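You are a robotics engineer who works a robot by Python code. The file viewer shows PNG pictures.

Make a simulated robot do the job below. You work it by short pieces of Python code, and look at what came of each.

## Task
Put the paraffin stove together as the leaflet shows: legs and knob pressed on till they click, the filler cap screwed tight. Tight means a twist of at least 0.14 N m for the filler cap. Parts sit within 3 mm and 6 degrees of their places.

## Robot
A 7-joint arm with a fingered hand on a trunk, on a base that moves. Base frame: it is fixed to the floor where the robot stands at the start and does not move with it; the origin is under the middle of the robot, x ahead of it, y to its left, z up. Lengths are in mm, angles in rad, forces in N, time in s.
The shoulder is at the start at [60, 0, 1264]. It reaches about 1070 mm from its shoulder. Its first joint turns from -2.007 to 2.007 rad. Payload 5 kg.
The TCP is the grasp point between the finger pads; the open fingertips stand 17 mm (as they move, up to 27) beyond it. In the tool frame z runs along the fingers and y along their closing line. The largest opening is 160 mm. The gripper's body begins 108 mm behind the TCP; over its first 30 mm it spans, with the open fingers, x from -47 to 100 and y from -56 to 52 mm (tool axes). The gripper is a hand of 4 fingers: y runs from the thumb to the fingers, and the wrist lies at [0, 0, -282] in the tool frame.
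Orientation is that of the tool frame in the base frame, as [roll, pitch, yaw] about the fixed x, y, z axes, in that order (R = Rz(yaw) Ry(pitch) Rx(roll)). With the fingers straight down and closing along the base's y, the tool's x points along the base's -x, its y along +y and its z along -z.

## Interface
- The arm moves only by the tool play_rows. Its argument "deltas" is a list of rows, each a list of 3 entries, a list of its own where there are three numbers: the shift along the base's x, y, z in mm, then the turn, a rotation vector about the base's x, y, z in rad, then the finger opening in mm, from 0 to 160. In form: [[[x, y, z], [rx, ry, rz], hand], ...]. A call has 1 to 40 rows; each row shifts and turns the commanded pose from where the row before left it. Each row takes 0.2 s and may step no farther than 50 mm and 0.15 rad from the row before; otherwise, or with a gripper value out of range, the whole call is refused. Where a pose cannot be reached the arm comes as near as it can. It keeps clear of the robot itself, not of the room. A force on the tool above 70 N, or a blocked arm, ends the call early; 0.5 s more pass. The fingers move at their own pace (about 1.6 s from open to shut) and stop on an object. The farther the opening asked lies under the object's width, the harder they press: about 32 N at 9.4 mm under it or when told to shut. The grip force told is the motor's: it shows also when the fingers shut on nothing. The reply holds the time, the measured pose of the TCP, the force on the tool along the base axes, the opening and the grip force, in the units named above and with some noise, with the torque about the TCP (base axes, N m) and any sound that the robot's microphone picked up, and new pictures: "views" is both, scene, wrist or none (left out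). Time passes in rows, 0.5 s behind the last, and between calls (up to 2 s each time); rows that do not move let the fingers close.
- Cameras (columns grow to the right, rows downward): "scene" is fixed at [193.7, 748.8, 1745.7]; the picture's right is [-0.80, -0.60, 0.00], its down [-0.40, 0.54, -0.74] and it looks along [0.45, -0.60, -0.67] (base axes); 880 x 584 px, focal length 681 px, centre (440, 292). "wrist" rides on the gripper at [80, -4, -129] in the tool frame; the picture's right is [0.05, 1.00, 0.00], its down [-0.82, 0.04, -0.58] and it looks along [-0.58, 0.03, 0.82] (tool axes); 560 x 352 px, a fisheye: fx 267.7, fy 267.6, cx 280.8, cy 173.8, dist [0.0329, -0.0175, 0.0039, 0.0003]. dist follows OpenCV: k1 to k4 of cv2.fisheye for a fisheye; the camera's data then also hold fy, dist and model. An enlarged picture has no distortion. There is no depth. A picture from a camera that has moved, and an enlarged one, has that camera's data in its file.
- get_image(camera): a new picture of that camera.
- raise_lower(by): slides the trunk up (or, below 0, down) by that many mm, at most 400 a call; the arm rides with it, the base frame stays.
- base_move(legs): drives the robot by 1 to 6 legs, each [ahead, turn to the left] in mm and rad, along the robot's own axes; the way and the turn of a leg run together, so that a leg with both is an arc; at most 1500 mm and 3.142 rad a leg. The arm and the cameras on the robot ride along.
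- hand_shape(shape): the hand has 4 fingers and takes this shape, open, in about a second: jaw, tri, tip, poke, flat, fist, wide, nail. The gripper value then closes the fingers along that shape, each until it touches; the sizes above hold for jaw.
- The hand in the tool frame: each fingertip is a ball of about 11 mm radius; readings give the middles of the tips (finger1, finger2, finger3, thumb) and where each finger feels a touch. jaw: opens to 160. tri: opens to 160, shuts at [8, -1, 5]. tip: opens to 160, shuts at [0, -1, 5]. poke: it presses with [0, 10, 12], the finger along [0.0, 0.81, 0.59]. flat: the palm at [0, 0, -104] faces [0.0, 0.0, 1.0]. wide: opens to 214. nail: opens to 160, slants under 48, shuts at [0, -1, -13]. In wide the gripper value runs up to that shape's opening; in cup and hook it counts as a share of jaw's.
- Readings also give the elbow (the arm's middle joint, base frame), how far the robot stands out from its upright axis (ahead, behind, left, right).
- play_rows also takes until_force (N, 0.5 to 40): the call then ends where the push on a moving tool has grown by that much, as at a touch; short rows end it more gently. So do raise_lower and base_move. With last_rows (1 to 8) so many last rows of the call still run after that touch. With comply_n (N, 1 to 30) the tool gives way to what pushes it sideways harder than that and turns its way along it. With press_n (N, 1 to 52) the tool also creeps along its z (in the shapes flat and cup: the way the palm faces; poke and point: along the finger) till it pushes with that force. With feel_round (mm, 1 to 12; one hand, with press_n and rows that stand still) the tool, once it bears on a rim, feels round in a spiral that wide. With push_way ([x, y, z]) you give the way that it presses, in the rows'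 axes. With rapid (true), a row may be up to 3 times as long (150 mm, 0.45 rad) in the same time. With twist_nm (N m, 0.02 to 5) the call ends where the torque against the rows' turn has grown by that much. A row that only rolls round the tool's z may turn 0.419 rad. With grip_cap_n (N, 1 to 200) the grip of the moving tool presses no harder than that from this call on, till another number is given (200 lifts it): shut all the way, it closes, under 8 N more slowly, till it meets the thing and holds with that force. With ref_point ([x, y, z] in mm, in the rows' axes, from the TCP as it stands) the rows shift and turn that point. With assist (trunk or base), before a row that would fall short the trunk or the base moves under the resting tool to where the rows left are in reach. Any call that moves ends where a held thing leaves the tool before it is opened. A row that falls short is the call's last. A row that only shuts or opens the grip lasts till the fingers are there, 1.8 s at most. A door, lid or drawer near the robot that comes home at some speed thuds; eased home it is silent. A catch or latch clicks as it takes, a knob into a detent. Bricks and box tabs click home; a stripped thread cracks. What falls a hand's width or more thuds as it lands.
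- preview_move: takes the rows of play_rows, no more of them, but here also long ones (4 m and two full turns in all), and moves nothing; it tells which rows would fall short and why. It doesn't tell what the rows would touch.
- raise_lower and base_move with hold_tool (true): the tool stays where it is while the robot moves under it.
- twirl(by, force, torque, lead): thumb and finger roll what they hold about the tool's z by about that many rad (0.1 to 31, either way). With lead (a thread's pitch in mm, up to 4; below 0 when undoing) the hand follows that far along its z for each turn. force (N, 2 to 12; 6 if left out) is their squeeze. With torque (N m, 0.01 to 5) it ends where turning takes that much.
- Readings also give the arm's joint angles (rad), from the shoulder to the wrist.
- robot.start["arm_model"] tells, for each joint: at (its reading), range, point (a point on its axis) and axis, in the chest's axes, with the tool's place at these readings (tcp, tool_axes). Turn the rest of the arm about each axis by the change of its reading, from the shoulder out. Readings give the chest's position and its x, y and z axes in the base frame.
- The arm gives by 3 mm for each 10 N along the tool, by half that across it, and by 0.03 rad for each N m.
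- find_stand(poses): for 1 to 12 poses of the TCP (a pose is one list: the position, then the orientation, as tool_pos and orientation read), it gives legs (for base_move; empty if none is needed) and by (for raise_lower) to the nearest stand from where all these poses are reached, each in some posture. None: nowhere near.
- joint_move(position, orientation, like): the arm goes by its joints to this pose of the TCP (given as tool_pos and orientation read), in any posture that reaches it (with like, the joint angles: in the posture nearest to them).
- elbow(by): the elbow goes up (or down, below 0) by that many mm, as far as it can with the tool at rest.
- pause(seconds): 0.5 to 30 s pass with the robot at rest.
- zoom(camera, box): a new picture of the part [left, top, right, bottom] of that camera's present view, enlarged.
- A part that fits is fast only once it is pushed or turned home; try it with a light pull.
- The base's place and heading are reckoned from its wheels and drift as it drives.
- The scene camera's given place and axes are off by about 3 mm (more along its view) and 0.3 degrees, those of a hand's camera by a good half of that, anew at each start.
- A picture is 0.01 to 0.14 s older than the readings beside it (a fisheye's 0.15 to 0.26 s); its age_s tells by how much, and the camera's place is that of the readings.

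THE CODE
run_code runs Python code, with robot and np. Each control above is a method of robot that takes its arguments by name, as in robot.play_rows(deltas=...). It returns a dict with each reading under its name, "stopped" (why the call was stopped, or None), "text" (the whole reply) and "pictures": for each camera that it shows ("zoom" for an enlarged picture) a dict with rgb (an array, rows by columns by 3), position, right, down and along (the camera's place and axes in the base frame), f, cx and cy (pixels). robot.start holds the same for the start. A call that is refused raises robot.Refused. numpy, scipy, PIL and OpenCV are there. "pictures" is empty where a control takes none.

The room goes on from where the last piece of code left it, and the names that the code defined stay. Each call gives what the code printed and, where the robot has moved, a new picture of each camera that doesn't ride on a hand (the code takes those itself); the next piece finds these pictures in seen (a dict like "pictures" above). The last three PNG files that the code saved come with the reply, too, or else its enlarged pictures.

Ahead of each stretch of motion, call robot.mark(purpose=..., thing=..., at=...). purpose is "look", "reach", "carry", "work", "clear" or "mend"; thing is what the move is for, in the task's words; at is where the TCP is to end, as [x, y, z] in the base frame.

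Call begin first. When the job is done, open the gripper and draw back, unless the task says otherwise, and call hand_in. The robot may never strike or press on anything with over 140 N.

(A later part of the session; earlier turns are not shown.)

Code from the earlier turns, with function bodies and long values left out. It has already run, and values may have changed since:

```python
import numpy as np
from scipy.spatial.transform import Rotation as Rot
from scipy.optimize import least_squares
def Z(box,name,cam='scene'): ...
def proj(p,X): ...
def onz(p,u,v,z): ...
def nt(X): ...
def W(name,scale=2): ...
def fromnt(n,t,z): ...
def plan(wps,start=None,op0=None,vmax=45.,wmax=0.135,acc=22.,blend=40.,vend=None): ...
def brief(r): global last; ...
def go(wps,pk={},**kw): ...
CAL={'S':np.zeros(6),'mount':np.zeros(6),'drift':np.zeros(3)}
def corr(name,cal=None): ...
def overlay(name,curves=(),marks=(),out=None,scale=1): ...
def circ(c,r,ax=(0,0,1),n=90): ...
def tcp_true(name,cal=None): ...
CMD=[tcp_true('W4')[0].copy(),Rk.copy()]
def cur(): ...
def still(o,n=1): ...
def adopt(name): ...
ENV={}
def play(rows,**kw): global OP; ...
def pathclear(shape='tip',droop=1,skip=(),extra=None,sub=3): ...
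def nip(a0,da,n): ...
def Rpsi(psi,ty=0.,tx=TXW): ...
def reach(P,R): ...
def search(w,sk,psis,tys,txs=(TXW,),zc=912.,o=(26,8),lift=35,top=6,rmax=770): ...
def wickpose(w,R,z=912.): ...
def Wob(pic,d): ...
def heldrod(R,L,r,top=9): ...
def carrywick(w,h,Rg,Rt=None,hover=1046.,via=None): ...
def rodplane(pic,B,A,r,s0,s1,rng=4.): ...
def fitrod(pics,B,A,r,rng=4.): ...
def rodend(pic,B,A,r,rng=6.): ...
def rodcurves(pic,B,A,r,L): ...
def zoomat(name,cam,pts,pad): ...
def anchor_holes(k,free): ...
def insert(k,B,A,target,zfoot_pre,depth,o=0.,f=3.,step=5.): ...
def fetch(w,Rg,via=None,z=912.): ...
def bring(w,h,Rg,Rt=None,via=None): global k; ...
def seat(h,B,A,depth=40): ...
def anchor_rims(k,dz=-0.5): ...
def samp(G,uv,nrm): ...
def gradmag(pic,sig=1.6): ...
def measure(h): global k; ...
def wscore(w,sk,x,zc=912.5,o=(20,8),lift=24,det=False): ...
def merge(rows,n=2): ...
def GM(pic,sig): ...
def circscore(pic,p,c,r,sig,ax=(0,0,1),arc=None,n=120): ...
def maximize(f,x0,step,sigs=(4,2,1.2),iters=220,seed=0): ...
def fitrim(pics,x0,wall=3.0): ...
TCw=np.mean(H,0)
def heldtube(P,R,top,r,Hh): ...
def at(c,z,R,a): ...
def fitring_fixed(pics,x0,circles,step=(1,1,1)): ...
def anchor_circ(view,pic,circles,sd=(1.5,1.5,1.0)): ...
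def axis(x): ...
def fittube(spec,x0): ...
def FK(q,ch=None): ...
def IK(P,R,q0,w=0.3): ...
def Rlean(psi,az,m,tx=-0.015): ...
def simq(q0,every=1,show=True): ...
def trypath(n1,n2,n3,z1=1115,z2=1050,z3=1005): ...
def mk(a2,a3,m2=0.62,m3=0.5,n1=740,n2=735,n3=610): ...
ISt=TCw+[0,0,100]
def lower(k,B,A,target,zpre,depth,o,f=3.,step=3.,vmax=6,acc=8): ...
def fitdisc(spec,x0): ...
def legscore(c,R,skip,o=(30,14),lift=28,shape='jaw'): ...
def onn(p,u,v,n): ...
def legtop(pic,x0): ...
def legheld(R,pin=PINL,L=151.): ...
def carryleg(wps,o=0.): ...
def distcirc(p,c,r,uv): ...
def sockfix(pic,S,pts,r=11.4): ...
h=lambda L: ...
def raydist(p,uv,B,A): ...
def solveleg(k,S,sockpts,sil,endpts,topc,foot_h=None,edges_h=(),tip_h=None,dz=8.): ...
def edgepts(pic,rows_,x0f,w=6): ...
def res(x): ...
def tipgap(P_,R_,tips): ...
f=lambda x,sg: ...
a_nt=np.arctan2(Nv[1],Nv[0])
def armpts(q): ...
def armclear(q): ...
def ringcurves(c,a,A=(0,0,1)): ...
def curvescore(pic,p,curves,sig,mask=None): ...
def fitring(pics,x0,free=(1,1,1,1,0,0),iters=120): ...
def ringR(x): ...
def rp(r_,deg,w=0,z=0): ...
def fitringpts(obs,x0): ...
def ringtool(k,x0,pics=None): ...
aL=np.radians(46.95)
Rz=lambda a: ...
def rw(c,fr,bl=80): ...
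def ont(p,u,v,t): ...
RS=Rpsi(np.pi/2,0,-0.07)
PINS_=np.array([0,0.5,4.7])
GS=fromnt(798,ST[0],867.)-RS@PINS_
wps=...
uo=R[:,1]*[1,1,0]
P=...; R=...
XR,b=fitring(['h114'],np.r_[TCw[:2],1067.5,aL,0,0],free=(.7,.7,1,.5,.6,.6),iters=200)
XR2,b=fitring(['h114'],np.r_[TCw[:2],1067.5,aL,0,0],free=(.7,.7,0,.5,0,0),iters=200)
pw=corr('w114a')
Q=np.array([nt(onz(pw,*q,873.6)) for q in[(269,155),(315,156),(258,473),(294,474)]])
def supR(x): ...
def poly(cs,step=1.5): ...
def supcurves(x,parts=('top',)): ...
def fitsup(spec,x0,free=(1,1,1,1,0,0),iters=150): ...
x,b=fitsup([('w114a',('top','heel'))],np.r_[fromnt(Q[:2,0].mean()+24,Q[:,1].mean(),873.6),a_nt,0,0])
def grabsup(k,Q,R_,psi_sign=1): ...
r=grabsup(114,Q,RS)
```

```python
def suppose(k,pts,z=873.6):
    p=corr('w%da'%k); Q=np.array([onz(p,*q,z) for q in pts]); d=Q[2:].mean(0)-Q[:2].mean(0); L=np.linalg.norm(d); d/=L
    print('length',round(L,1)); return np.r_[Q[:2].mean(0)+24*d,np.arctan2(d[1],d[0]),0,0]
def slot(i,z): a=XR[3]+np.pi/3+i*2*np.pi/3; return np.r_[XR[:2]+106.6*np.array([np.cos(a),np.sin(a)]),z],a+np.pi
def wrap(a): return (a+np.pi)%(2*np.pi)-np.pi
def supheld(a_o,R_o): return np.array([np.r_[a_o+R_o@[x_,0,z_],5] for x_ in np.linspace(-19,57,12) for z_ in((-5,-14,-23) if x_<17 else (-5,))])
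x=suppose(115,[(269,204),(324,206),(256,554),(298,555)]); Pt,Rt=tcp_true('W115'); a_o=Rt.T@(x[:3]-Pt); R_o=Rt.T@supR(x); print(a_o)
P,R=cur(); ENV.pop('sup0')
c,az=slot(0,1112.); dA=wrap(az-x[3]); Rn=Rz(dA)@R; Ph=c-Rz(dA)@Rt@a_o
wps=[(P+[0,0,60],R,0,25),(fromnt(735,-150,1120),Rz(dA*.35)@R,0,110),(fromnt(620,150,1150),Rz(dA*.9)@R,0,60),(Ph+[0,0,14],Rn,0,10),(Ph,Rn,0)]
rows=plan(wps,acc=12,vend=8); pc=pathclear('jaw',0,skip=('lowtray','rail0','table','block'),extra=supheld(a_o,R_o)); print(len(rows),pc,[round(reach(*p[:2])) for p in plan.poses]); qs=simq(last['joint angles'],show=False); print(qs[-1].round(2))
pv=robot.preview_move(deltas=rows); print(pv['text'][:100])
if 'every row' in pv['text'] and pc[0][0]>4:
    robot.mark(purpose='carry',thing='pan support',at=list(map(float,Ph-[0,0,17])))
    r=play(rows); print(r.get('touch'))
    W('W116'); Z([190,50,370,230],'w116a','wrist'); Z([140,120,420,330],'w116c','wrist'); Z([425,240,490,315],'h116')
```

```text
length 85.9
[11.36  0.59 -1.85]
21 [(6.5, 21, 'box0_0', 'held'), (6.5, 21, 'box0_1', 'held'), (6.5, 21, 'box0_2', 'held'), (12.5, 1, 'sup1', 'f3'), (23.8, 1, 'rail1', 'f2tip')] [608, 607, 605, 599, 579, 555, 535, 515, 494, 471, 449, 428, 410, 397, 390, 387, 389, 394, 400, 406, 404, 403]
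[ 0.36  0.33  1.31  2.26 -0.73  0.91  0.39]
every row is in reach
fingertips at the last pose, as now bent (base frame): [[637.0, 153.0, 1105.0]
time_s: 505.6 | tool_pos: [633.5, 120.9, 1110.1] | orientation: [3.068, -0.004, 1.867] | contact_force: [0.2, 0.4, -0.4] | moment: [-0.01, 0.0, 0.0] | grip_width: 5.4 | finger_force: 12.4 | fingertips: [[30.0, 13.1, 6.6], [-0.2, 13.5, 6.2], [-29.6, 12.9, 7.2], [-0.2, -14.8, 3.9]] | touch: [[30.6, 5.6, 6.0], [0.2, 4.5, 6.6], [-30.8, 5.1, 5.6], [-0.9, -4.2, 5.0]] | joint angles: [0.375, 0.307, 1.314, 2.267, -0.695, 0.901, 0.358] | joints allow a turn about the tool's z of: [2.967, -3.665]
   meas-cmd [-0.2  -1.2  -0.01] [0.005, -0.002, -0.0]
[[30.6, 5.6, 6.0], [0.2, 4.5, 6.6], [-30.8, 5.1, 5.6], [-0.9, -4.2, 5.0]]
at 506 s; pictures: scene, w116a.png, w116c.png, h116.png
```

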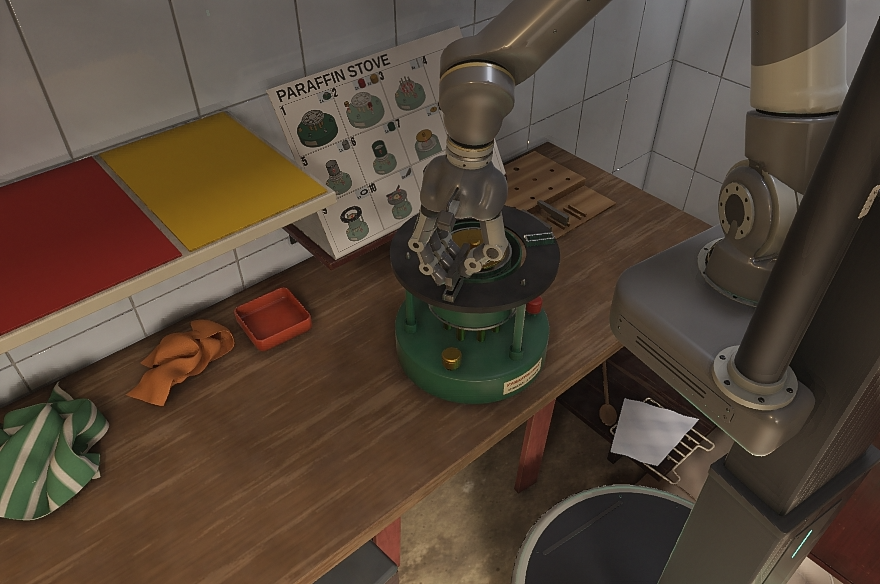

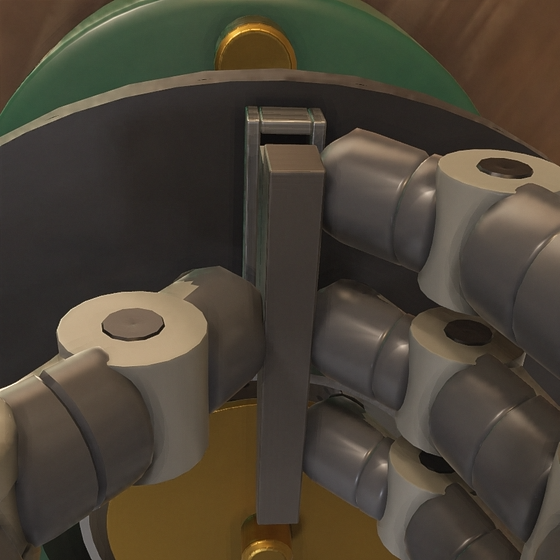

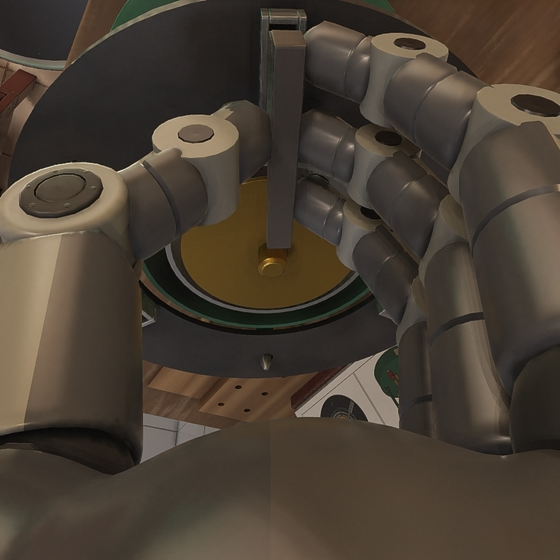

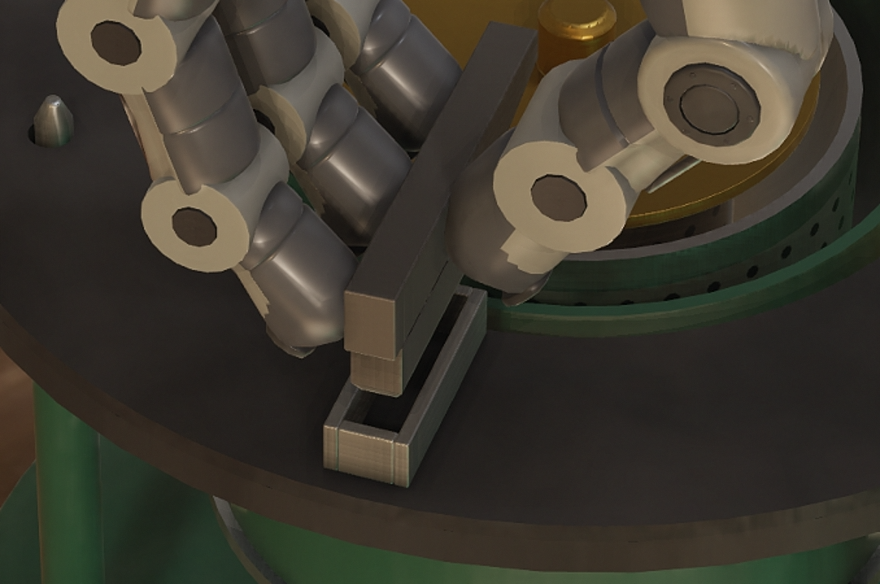

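```python
RCV=ringcurves(XR[:3],XR[3],(XR[4],XR[5],1))+[circ(ISt+[0,0,3],50),circ(ISt+[0,0,17],5.7,n=30)]
def anchor_ring(k,pics):
    v='w%d'%k
    def f(x,sg):
        cal=dict(CAL); cal[v]=np.r_[x[:3],0,0,x[3]]
        return sum(curvescore(q,corr(q,cal),RCV,sg) for q in pics)-0.0004*np.sum(((x-[0,1.5,0,0])/[1.5,1.5,1,.004])**2)
    x,b=maximize(f,[0,1.5,0,0],[1,1,.7,.003],iters=120); CAL[v]=np.r_[x[:3],0,0,x[3]]; print('anchor',x.round(3),round(b,3))
def fitsuppts(obs,x0,prior=None):
    s=least_squares(lambda x:np.concatenate([(proj(corr(p_),x[:3]+supR(x)@np.array(X,float))[0]-np.array(uv))/sg for p_,uv,X,sg in obs]+([prior(x)] if prior else [])),x0); print(s.fun.round(1)); return s.x
def supreport(x,i):
    c,az=slot(i,1077.); Tb=x[:3]+supR(x)@[0,0,-28]; print('tab bottom (along, across, up)',(Rz(-az)@(Tb-c)).round(2),'yaw %.3f pitch %.3f roll %.3f'%(wrap(x[3]-az),x[4],x[5]))
anchor_ring(116,['w116a','w116c'])
Pt,Rt=tcp_true('W116'); x0=np.r_[Pt+Rt@a_o,az,0,0]; supreport(x0,0)
# tool +y (picture right) is the support's +y side when the camera is at the heel
obs=[('w116a',(269,173),(-24,-5,0),1),('w116a',(325,175),(-24,5,0),1),('w116a',(256,523),(62,-5,0),1),('w116a',(299,524),(62,5,0),1),('w116a',(261,145),(-24,-5,-14),1),('w116a',(317,146),(-24,5,-14),1),
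     ('h116',(345,292),(-24,5,0),1.2),('h116',(394,299),(-24,-5,0),1.2),('h116',(345,350),(-24,5,-14),1.2),('h116',(395,358),(-24,-5,-14),1.2),('h116',(492,21),(62,5,0),1.2),('h116',(536,28),(62,-5,0),1.2)]
x=fitsuppts(obs,x0); supreport(x,0)
overlay('w116a',RCV+supcurves(x,('top','heel')),scale=2); overlay('h116',RCV+supcurves(x,('top','heel','tabR')))
```

```text
anchor [ 0.19  1.96  1.32 -0.  ] 0.384
tab bottom (along, across, up) [-0.37 -0.63  7.36] yaw 0.000 pitch 0.000 roll 0.000
[-1.5 -0.1 -0.  -1.6  0.2  2.  -1.3 -0.7  0.5  1.6 -2.6  1.2 -2.7 -1.8 -0.4  1.3 -1.3 -1.3 -0.2  1.  -2.8 -0.1  1.4  1.9]
tab bottom (along, across, up) [-0.46 -1.46  7.51] yaw 0.002 pitch 0.013 roll -0.029
at 506 s; pictures: w116a_o.png, h116_o.png
```

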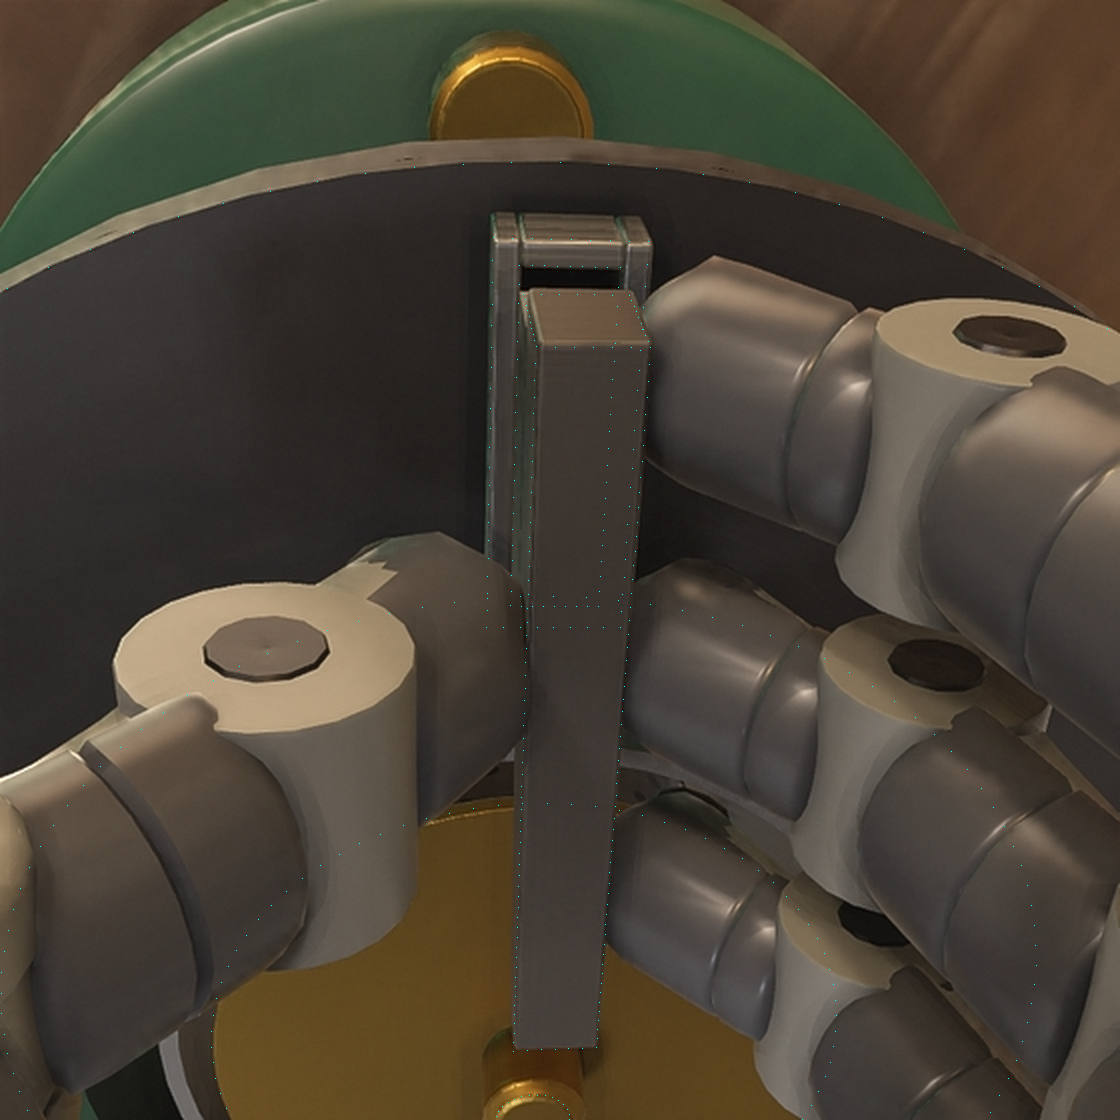

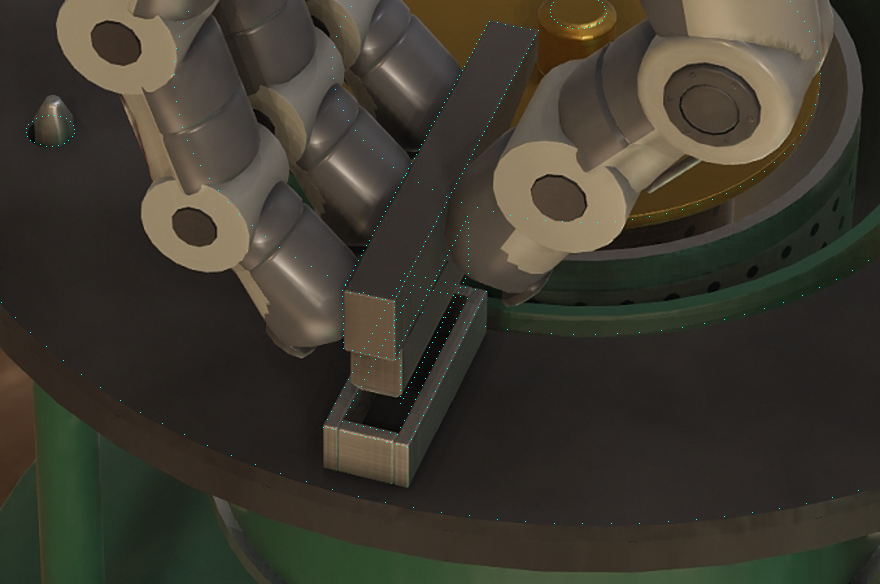

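```python
def alignsup(k,x,i,up,Rcmd):
    Pt,Rt=tcp_true('W%d'%k); c,az=slot(i,1077.+28+up); dR=Rz(az)@supR(x).T
    CMD[0]=Pt.copy(); CMD[1]=Rcmd.copy(); Pn=c+dR@(Pt-x[:3])
    return go([(Pn,dR@Rcmd,0)],pk=dict(vmax=4,acc=5,wmax=.03)),Rt.T@(x[:3]-Pt),Rt.T@supR(x)
r,a_o,R_o=alignsup(116,x,0,2.5,cur()[1])
W('W117'); Z([190,50,370,230],'w117a','wrist'); Z([140,120,420,330],'w117c','wrist'); Z([425,240,490,315],'h117')
anchor_ring(117,['w117a','w117c'])
def supfromhand(k):
    Pt,Rt=tcp_true('W%d'%k); e=Rot.from_matrix(Rt@R_o).as_euler('ZYX'); return np.r_[Pt+Rt@a_o,e]
x1=supfromhand(117); supreport(x1,0)
x2,b=fitsup([('w117a',('top','heel')),('h117',('top','heel'))],x1,free=(.5,.5,.5,.5,.5,.5)); supreport(x2,0)
overlay('w117a',RCV+supcurves(x2,('top','heel')),scale=2); overlay('h117',supcurves(x2,('top','heel','tabR')))
Z([436,268,468,304],'h117a')
```

```text
time_s: 506.6 | tool_pos: [633.5, 119.7, 1105.7] | orientation: [3.042, 0.008, 1.865] | contact_force: [-0.3, -1.3, -1.0] | moment: [-0.02, 0.01, -0.02] | grip_width: 5.4 | finger_force: 12.1 | fingertips: [[30.0, 13.1, 6.6], [-0.2, 13.5, 6.2], [-29.6, 12.9, 7.2], [-0.2, -14.8, 3.9]] | touch: [[29.9, 4.3, 5.9], [0.2, 4.9, 6.4], [-30.7, 4.9, 6.2], [-0.4, -5.2, 5.0]] | joint angles: [0.365, 0.288, 1.304, 2.29, -0.703, 0.853, 0.396] | joints allow a turn about the tool's z of: [2.793, -3.665]
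   meas-cmd [-0.19 -2.67  0.11] [0.005, 0.001, -0.0]
anchor [-1.52  0.48 -0.11  0.01] 0.35
tab bottom (along, across, up) [-0.3  -1.2   2.33] yaw 0.012 pitch 0.001 roll -0.001
tab bottom (along, across, up) [-1.15 -2.06  3.47] yaw 0.004 pitch -0.002 roll -0.057
at 507 s; pictures: scene, w117a_o.png, h117_o.png, h117a.png
```

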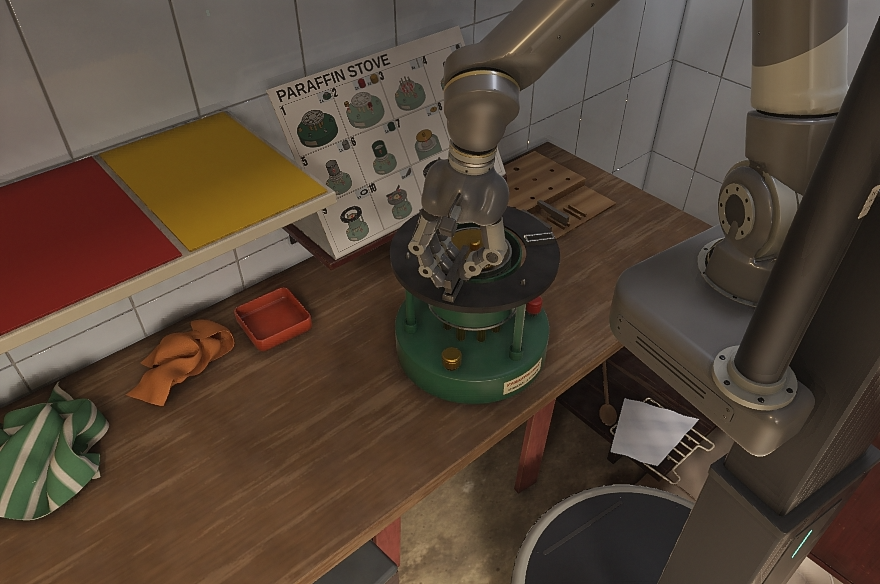

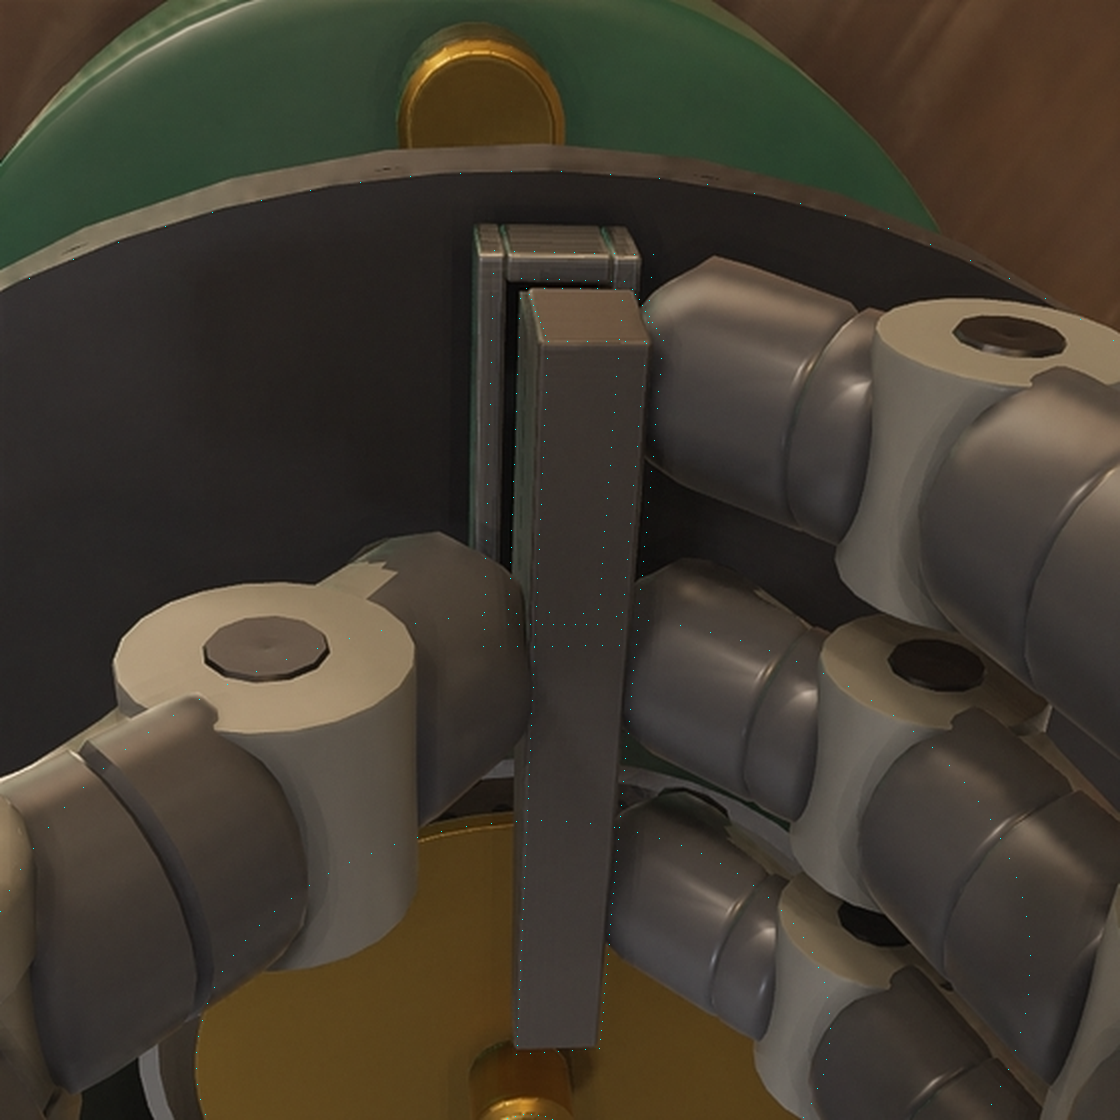

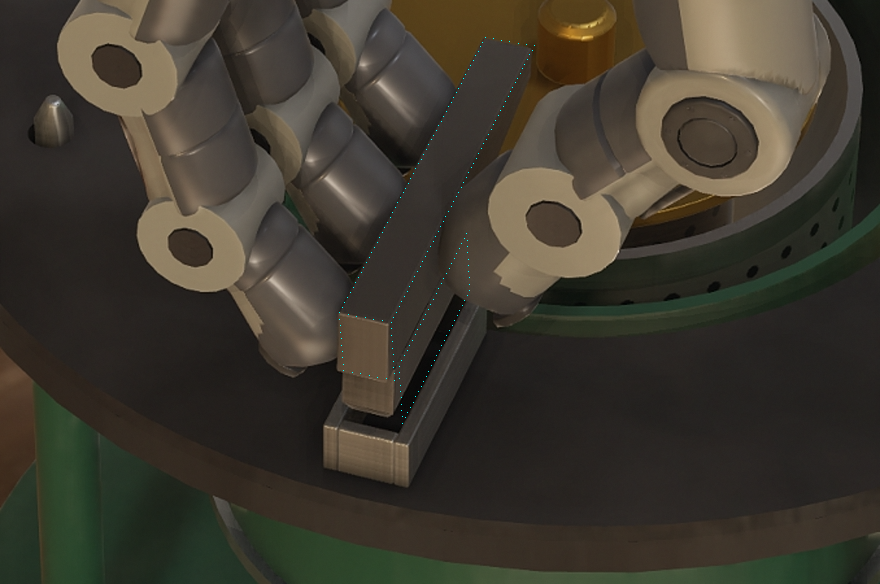

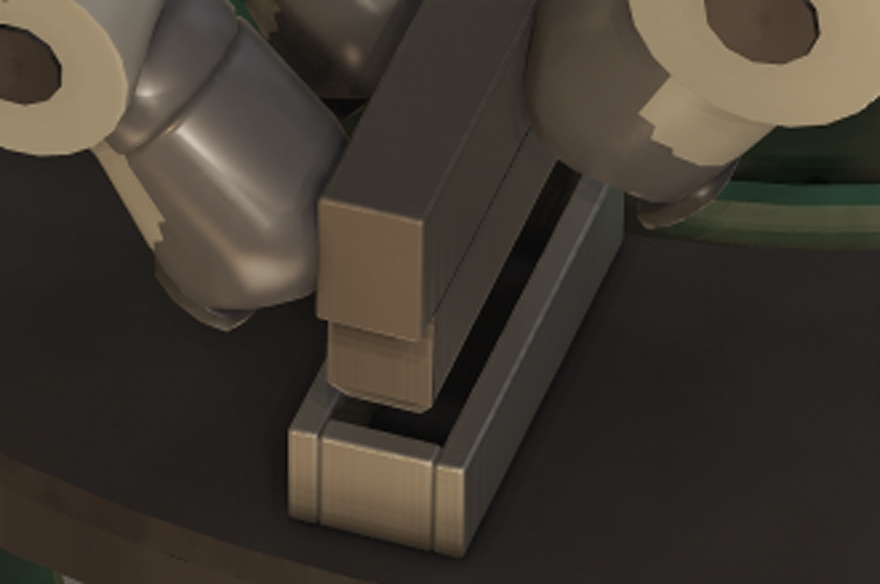

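```python
z0=CMD[0][2]
r=play([[[0,0,-2.],[0,0,0],0.]]*8,until_force=3); print('went down',z0-CMD[0][2])
Z([425,240,490,315],'h118'); Z([436,268,468,304],'h118a'); W('W118')
```

```text
time_s: 508.0 | tool_pos: [634.4, 120.4, 1100.0] | orientation: [3.042, 0.008, 1.865] | contact_force: [0.0, -1.3, -1.2] | moment: [0.0, 0.05, 0.02] | grip_width: 6.0 | finger_force: 11.6 | fingertips: [[30.0, 13.1, 6.6], [-0.2, 13.5, 6.2], [-29.6, 12.8, 5.9], [-0.2, -14.8, 3.9]] | touch: [[30.4, 5.2, 6.3], [-0.5, 6.1, 6.1], [-29.9, 5.5, 4.5], [-0.2, -5.1, 5.1]] | joint angles: [0.337, 0.3, 1.278, 2.295, -0.719, 0.841, 0.417] | joints allow a turn about the tool's z of: [2.793, -3.665] | stopped in row 5: the force on the tool changed by as much as was asked; the commanded pose now lies on the row's line, as far along as the tool got
went down 5.599999999999909
at 508 s; pictures: scene, h118.png, h118a.png, W118.png
```

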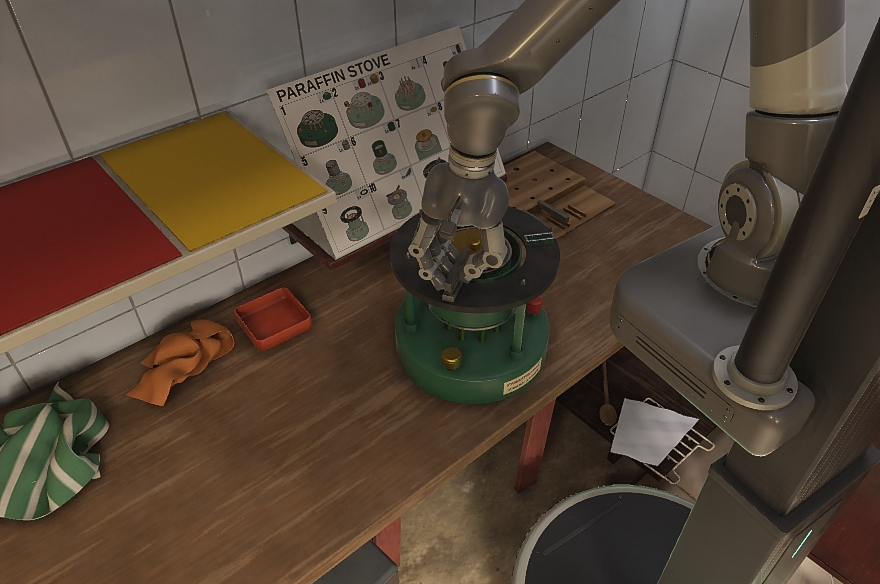

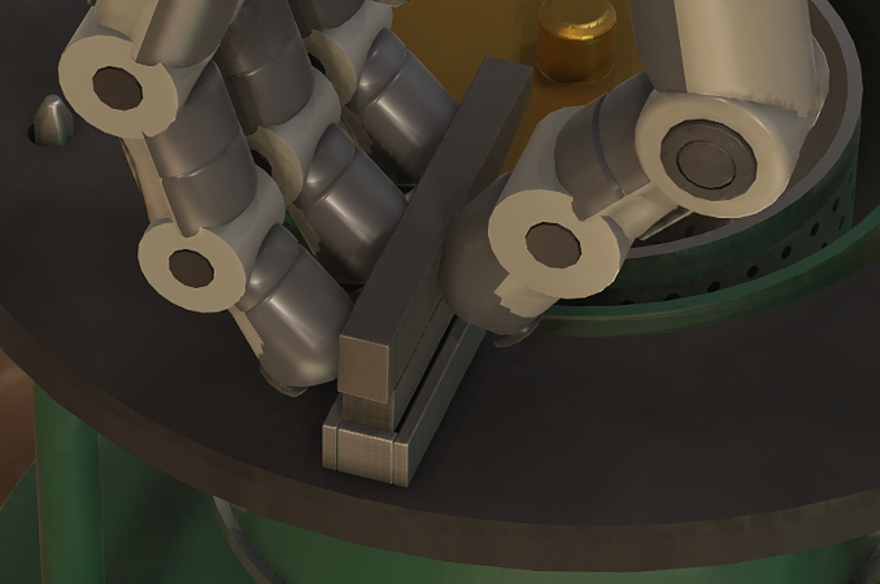

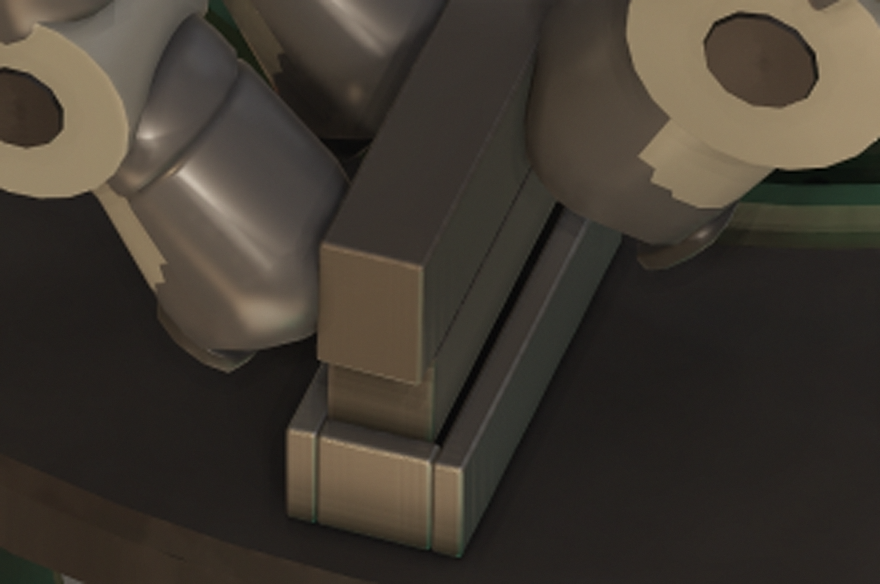

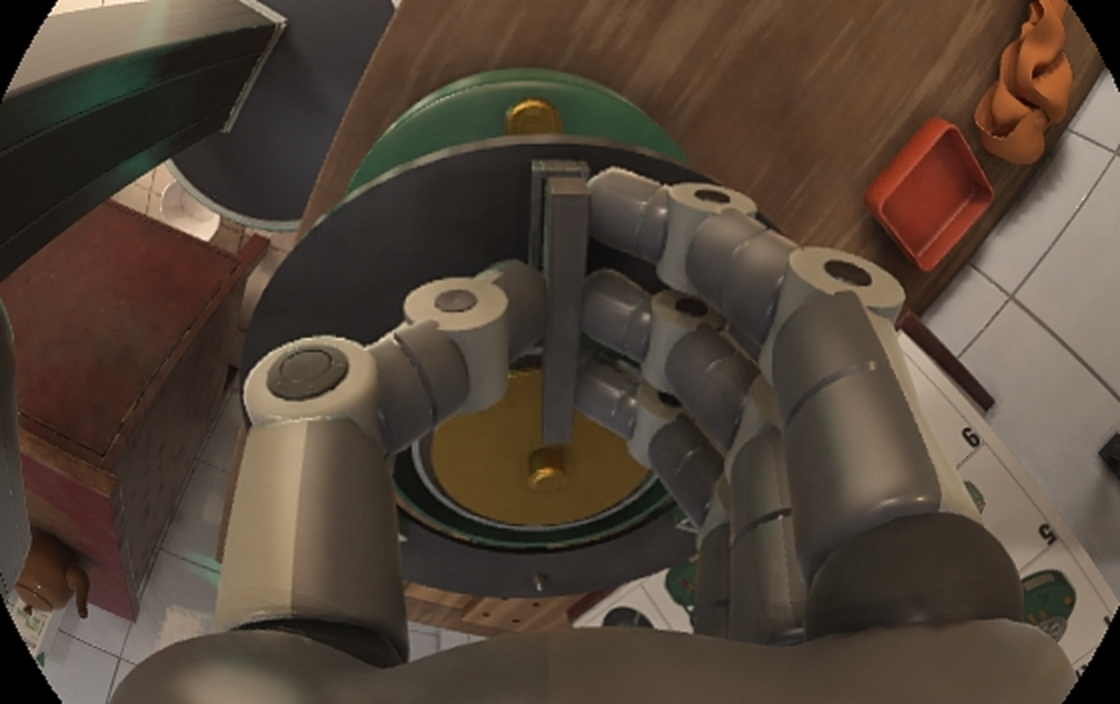

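```python
Z([255,70,310,120],'w118b','wrist'); Z([245,70,315,150],'w118d','wrist'); Z([190,50,370,230],'w118a','wrist')
ph7=corr('h117'); ph8=corr('h118')
for pic,pts in(('h117',[(340,313),(389,321),(340,371),(389,379),(484,38),(531,45)]),('h118',[(339,335),(388,344),(338,393),(387,402),(487,58),(532,65)])):
    x=fitsuppts([(pic,uv,X,1) for uv,X in zip(pts,[(-24,5,0),(-24,-5,0),(-24,5,-14),(-24,-5,-14),(62,5,0),(62,-5,0)])],x1,prior=lambda x:np.r_[(x[3]-x1[3]+0.012)/.003,x[5]/.02,(x[2]-(1107.5 if pic=='h117' else 1101.9))/.3]); supreport(x,0)
```

```text
[-2.4 -1.1  0.2  1.6 -0.4 -1.7  1.8  1.  -0.6 -1.1  1.4  1.3  1.3 -1.4 -0.1]
tab bottom (along, across, up) [-0.21 -0.66  2.48] yaw 0.004 pitch -0.002 roll -0.029
[-2.  -0.5  0.3  2.   0.2 -2.3  2.1  0.3 -2.2 -1.4  1.5  1.8 -0.5 -0.7  0. ]
tab bottom (along, across, up) [ 0.18 -0.22 -3.08] yaw -0.002 pitch -0.011 roll -0.014
at 508 s; pictures: w118b.png, w118d.png, w118a.png
```

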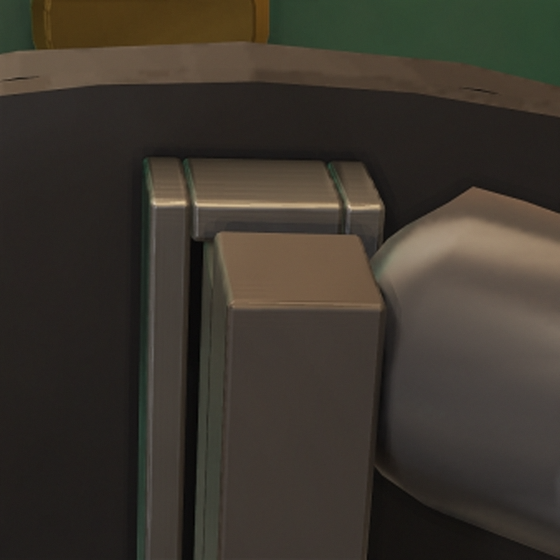

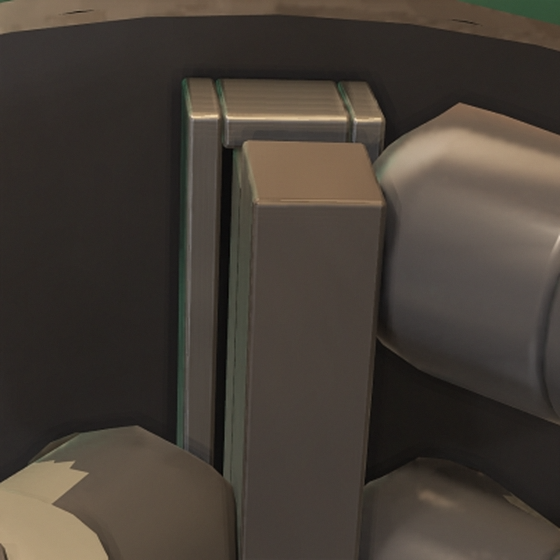

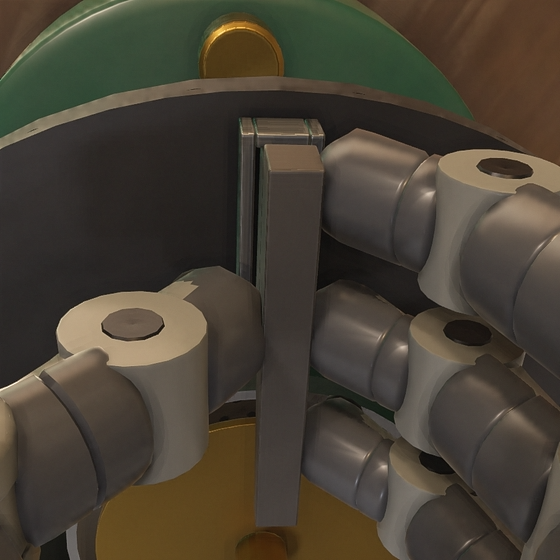

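```python
print(CMD)
Z([436,268,468,304],'s1.png','scene')
```

```text
[array([ 633.69,  122.37, 1099.99]), array([[-0.29,  0.95,  0.1 ],
       [ 0.96,  0.29,  0.02],
       [-0.01,  0.1 , -1.  ]])]
at 508 s; pictures: s1.png.png
```

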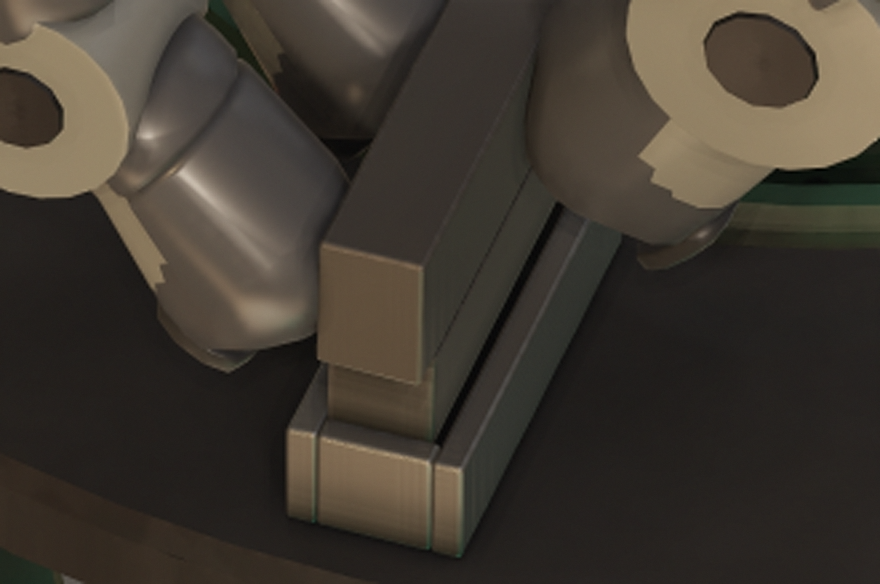

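```python
P,R=cur(); c,az=slot(0,1077.)
robot.mark(purpose='work',thing='first pan support, pressed into its slot',at=[float(P[0]),float(P[1]),1093.])
inw=np.array([np.cos(az),np.sin(az),0]); th=-R[:,1].copy(); th[2]=0
d=0.25*inw+0.4*th
rows=[[list(d+[0,0,-0.5]),[0,0,0],0]]+[[[0,0,-1.5],[0,0,0],0]]*6
r=play(rows,until_force=8)
print(r['text'])
Z([436,268,468,304],'s1','scene');
```

```text
time_s: 509.8 | tool_pos: [632.9, 120.6, 1091.3] | orientation: [3.04, 0.007, 1.866] | contact_force: [1.5, 0.2, 3.3] | moment: [0.02, 0.0, 0.0] | grip_width: 6.1 | finger_force: 12.1 | fingertips: [[30.0, 13.1, 6.6], [-0.2, 13.5, 6.2], [-29.6, 12.8, 5.9], [-0.2, -14.8, 3.9]] | touch: [[29.5, 5.2, 6.0], [0.9, 5.0, 5.1], [-30.4, 4.2, 5.3], [0.1, -4.9, 5.2]] | joint angles: [0.304, 0.314, 1.244, 2.304, -0.74, 0.817, 0.449] | joints allow a turn about the tool's z of: [2.793, -3.665]
   meas-cmd [-0.48 -1.41  0.81] [0.007, -0.001, 0.001]
time_s: 509.8
tool_pos: [632.9, 120.6, 1091.3]
orientation: [3.04, 0.007, 1.866]
contact_force: [1.5, 0.2, 3.3]
moment: [0.02, 0.0, 0.0]
grip_width: 6.1
finger_force: 12.1
shape: jaw
fingertips: [[30.0, 13.1, 6.6], [-0.2, 13.5, 6.2], [-29.6, 12.8, 5.9], [-0.2, -14.8, 3.9]]
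touch: [[29.5, 5.2, 6.0], [0.9, 5.0, 5.1], [-30.4, 4.2, 5.3], [0.1, -4.9, 5.2]]
joint angles: [0.304, 0.314, 1.244, 2.304, -0.74, 0.817, 0.449]
elbow: [403.1, -111.0, 1623.6]
joints allow a turn about the tool's z of: [2.793, -3.665]
trunk travel left (down, up): [-871.0, 119.0]
robot x, y, heading: [219.4, -37.4, -0.354]
stands out: [409.0, 302.0, 372.0, 345.0]
chest position: [217.7, -40.0, 1262.0]
chest axes: [[0.9385, -0.3452, 0.0001], [0.3452, 0.9385, 0.0], [-0.0001, 0.0, 1.0]]
at 510 s; pictures: scene, s1.png
```

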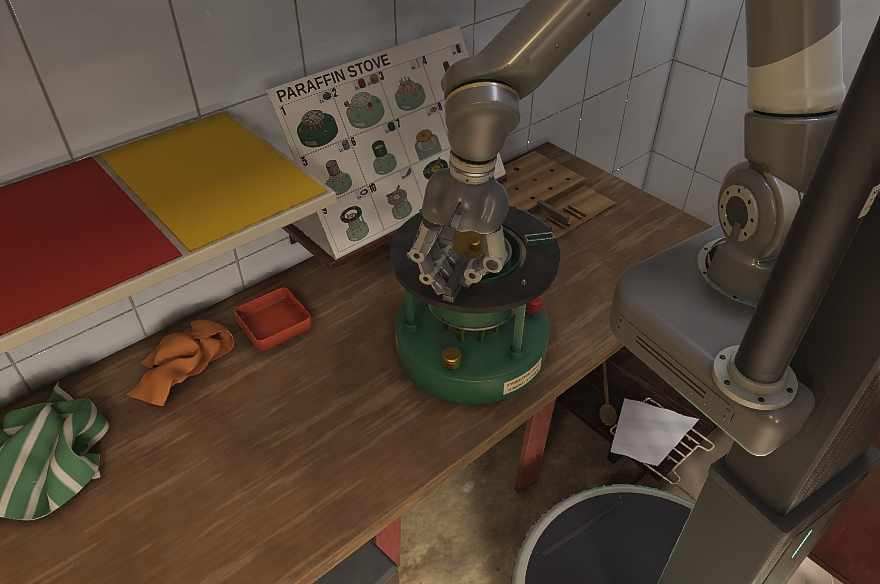

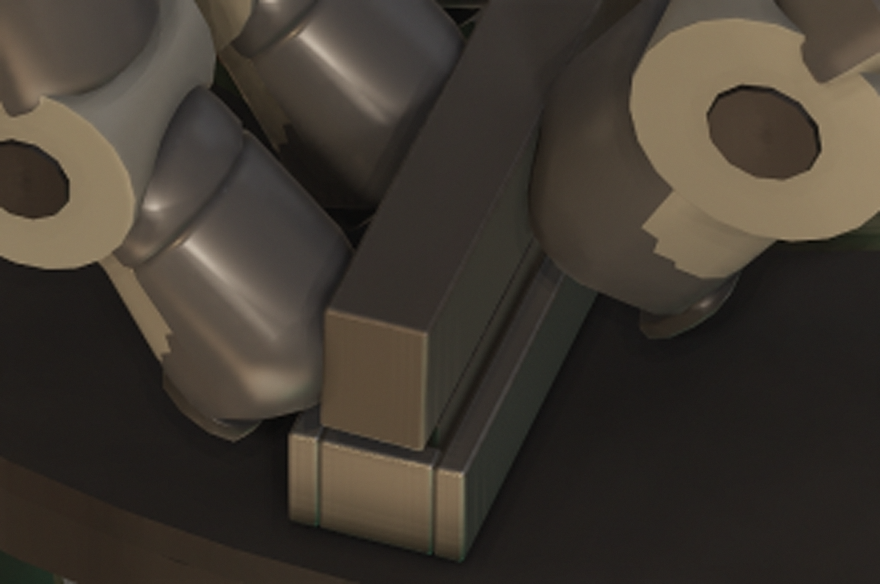

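```python
r=play([[[0,0,-0.8],[0,0,0],0]]*2+still(0,2),until_force=8)
Z([436,268,468,304],'s2','scene');
```

```text
time_s: 510.7 | tool_pos: [633.0, 120.9, 1090.8] | orientation: [3.04, 0.008, 1.866] | contact_force: [0.4, -0.1, 4.6] | mean force: [0.61, -0.05, 4.46] | moment: [-0.02, 0.03, 0.0] | grip_width: 6.3 | finger_force: 11.8 | fingertips: [[30.0, 13.1, 6.6], [-0.2, 13.5, 6.2], [-29.6, 12.8, 5.9], [-0.2, -14.8, 3.9]] | touch: [[30.9, 4.9, 6.2], [0.0, 5.5, 4.9], [-30.3, 5.1, 6.0], [0.4, -4.9, 5.2]] | joint angles: [0.298, 0.316, 1.239, 2.304, -0.744, 0.817, 0.452] | joints allow a turn about the tool's z of: [2.793, -3.665]
   meas-cmd [-0.38 -1.11  1.91] [0.006, -0.001, 0.001]
at 511 s; pictures: scene, s2.png
```

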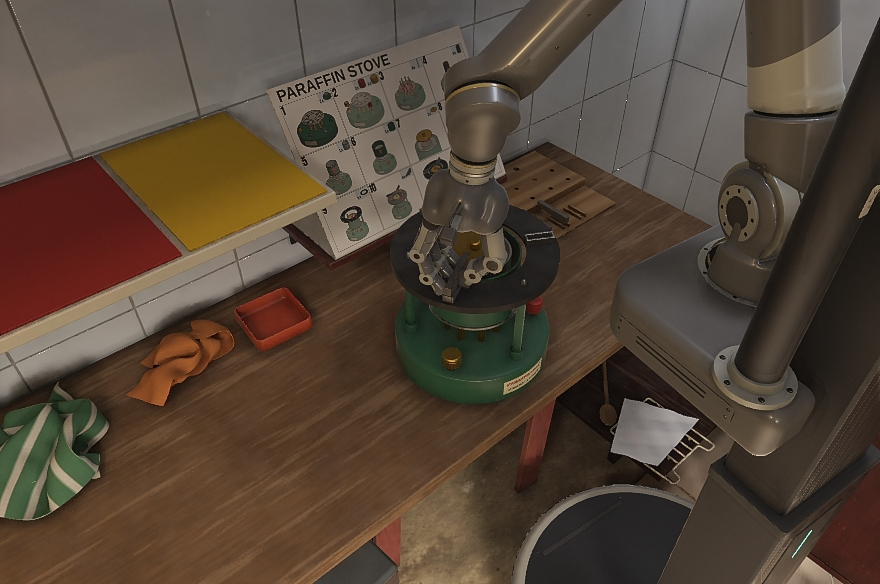

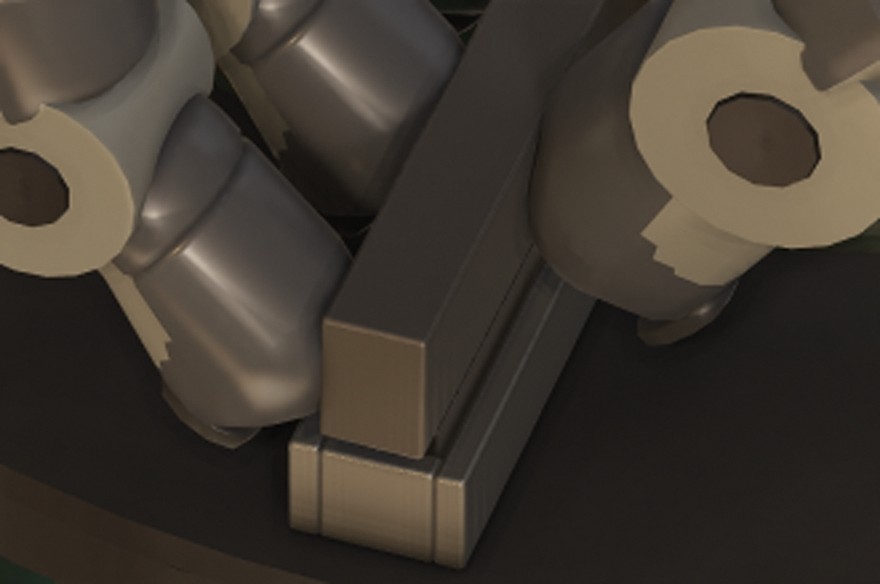

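```python
P,R=cur()
robot.mark(purpose='clear',thing='first pan support',at=[float(P[0]),float(P[1]),float(P[2]+48)])
r=play([[[0,0,1.4],[0,0,0],0]]*2+still(0,1)+still(24,1))
Z([436,268,468,304],'s3','scene');
r=go([(cur()[0]+[0,0,45],None,24)],pk=dict(acc=10),until_force=4)
Z([420,245,490,315],'s4','scene'); Z([380,190,570,330],'s5','scene');
```

```text
time_s: 512.4 | tool_pos: [632.7, 120.6, 1091.7] | orientation: [3.042, 0.008, 1.865] | contact_force: [0.5, -0.2, 0.5] | mean force: [0.2, -0.36, 0.5] | moment: [0.0, 0.01, -0.03] | grip_width: 22.6 | finger_force: 0.1 | fingertips: [[30.0, 22.1, 7.4], [-0.1, 21.5, 6.7], [-30.0, 22.0, 7.2], [0.5, -25.7, 4.0]] | joint angles: [0.305, 0.312, 1.244, 2.304, -0.738, 0.82, 0.447] | joints allow a turn about the tool's z of: [2.793, -3.665]
   meas-cmd [-0.68 -1.41  0.01] [0.005, 0.001, -0.0]
time_s: 514.8 | tool_pos: [632.4, 119.5, 1138.3] | orientation: [3.042, 0.008, 1.865] | contact_force: [0.0, 0.1, 0.2] | moment: [0.0, 0.04, 0.01] | grip_width: 22.4 | finger_force: 0.0 | fingertips: [[30.0, 22.1, 7.4], [-0.1, 21.5, 6.7], [-30.4, 23.3, 7.6], [0.5, -25.7, 4.0]] | joint angles: [0.538, 0.209, 1.463, 2.26, -0.59, 0.923, 0.258] | joints allow a turn about the tool's z of: [2.967, -3.665]
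   meas-cmd [-0.98 -2.51  1.61] [0.005, 0.001, -0.0]
at 515 s; pictures: scene, s3.png, s4.png, s5.png
```

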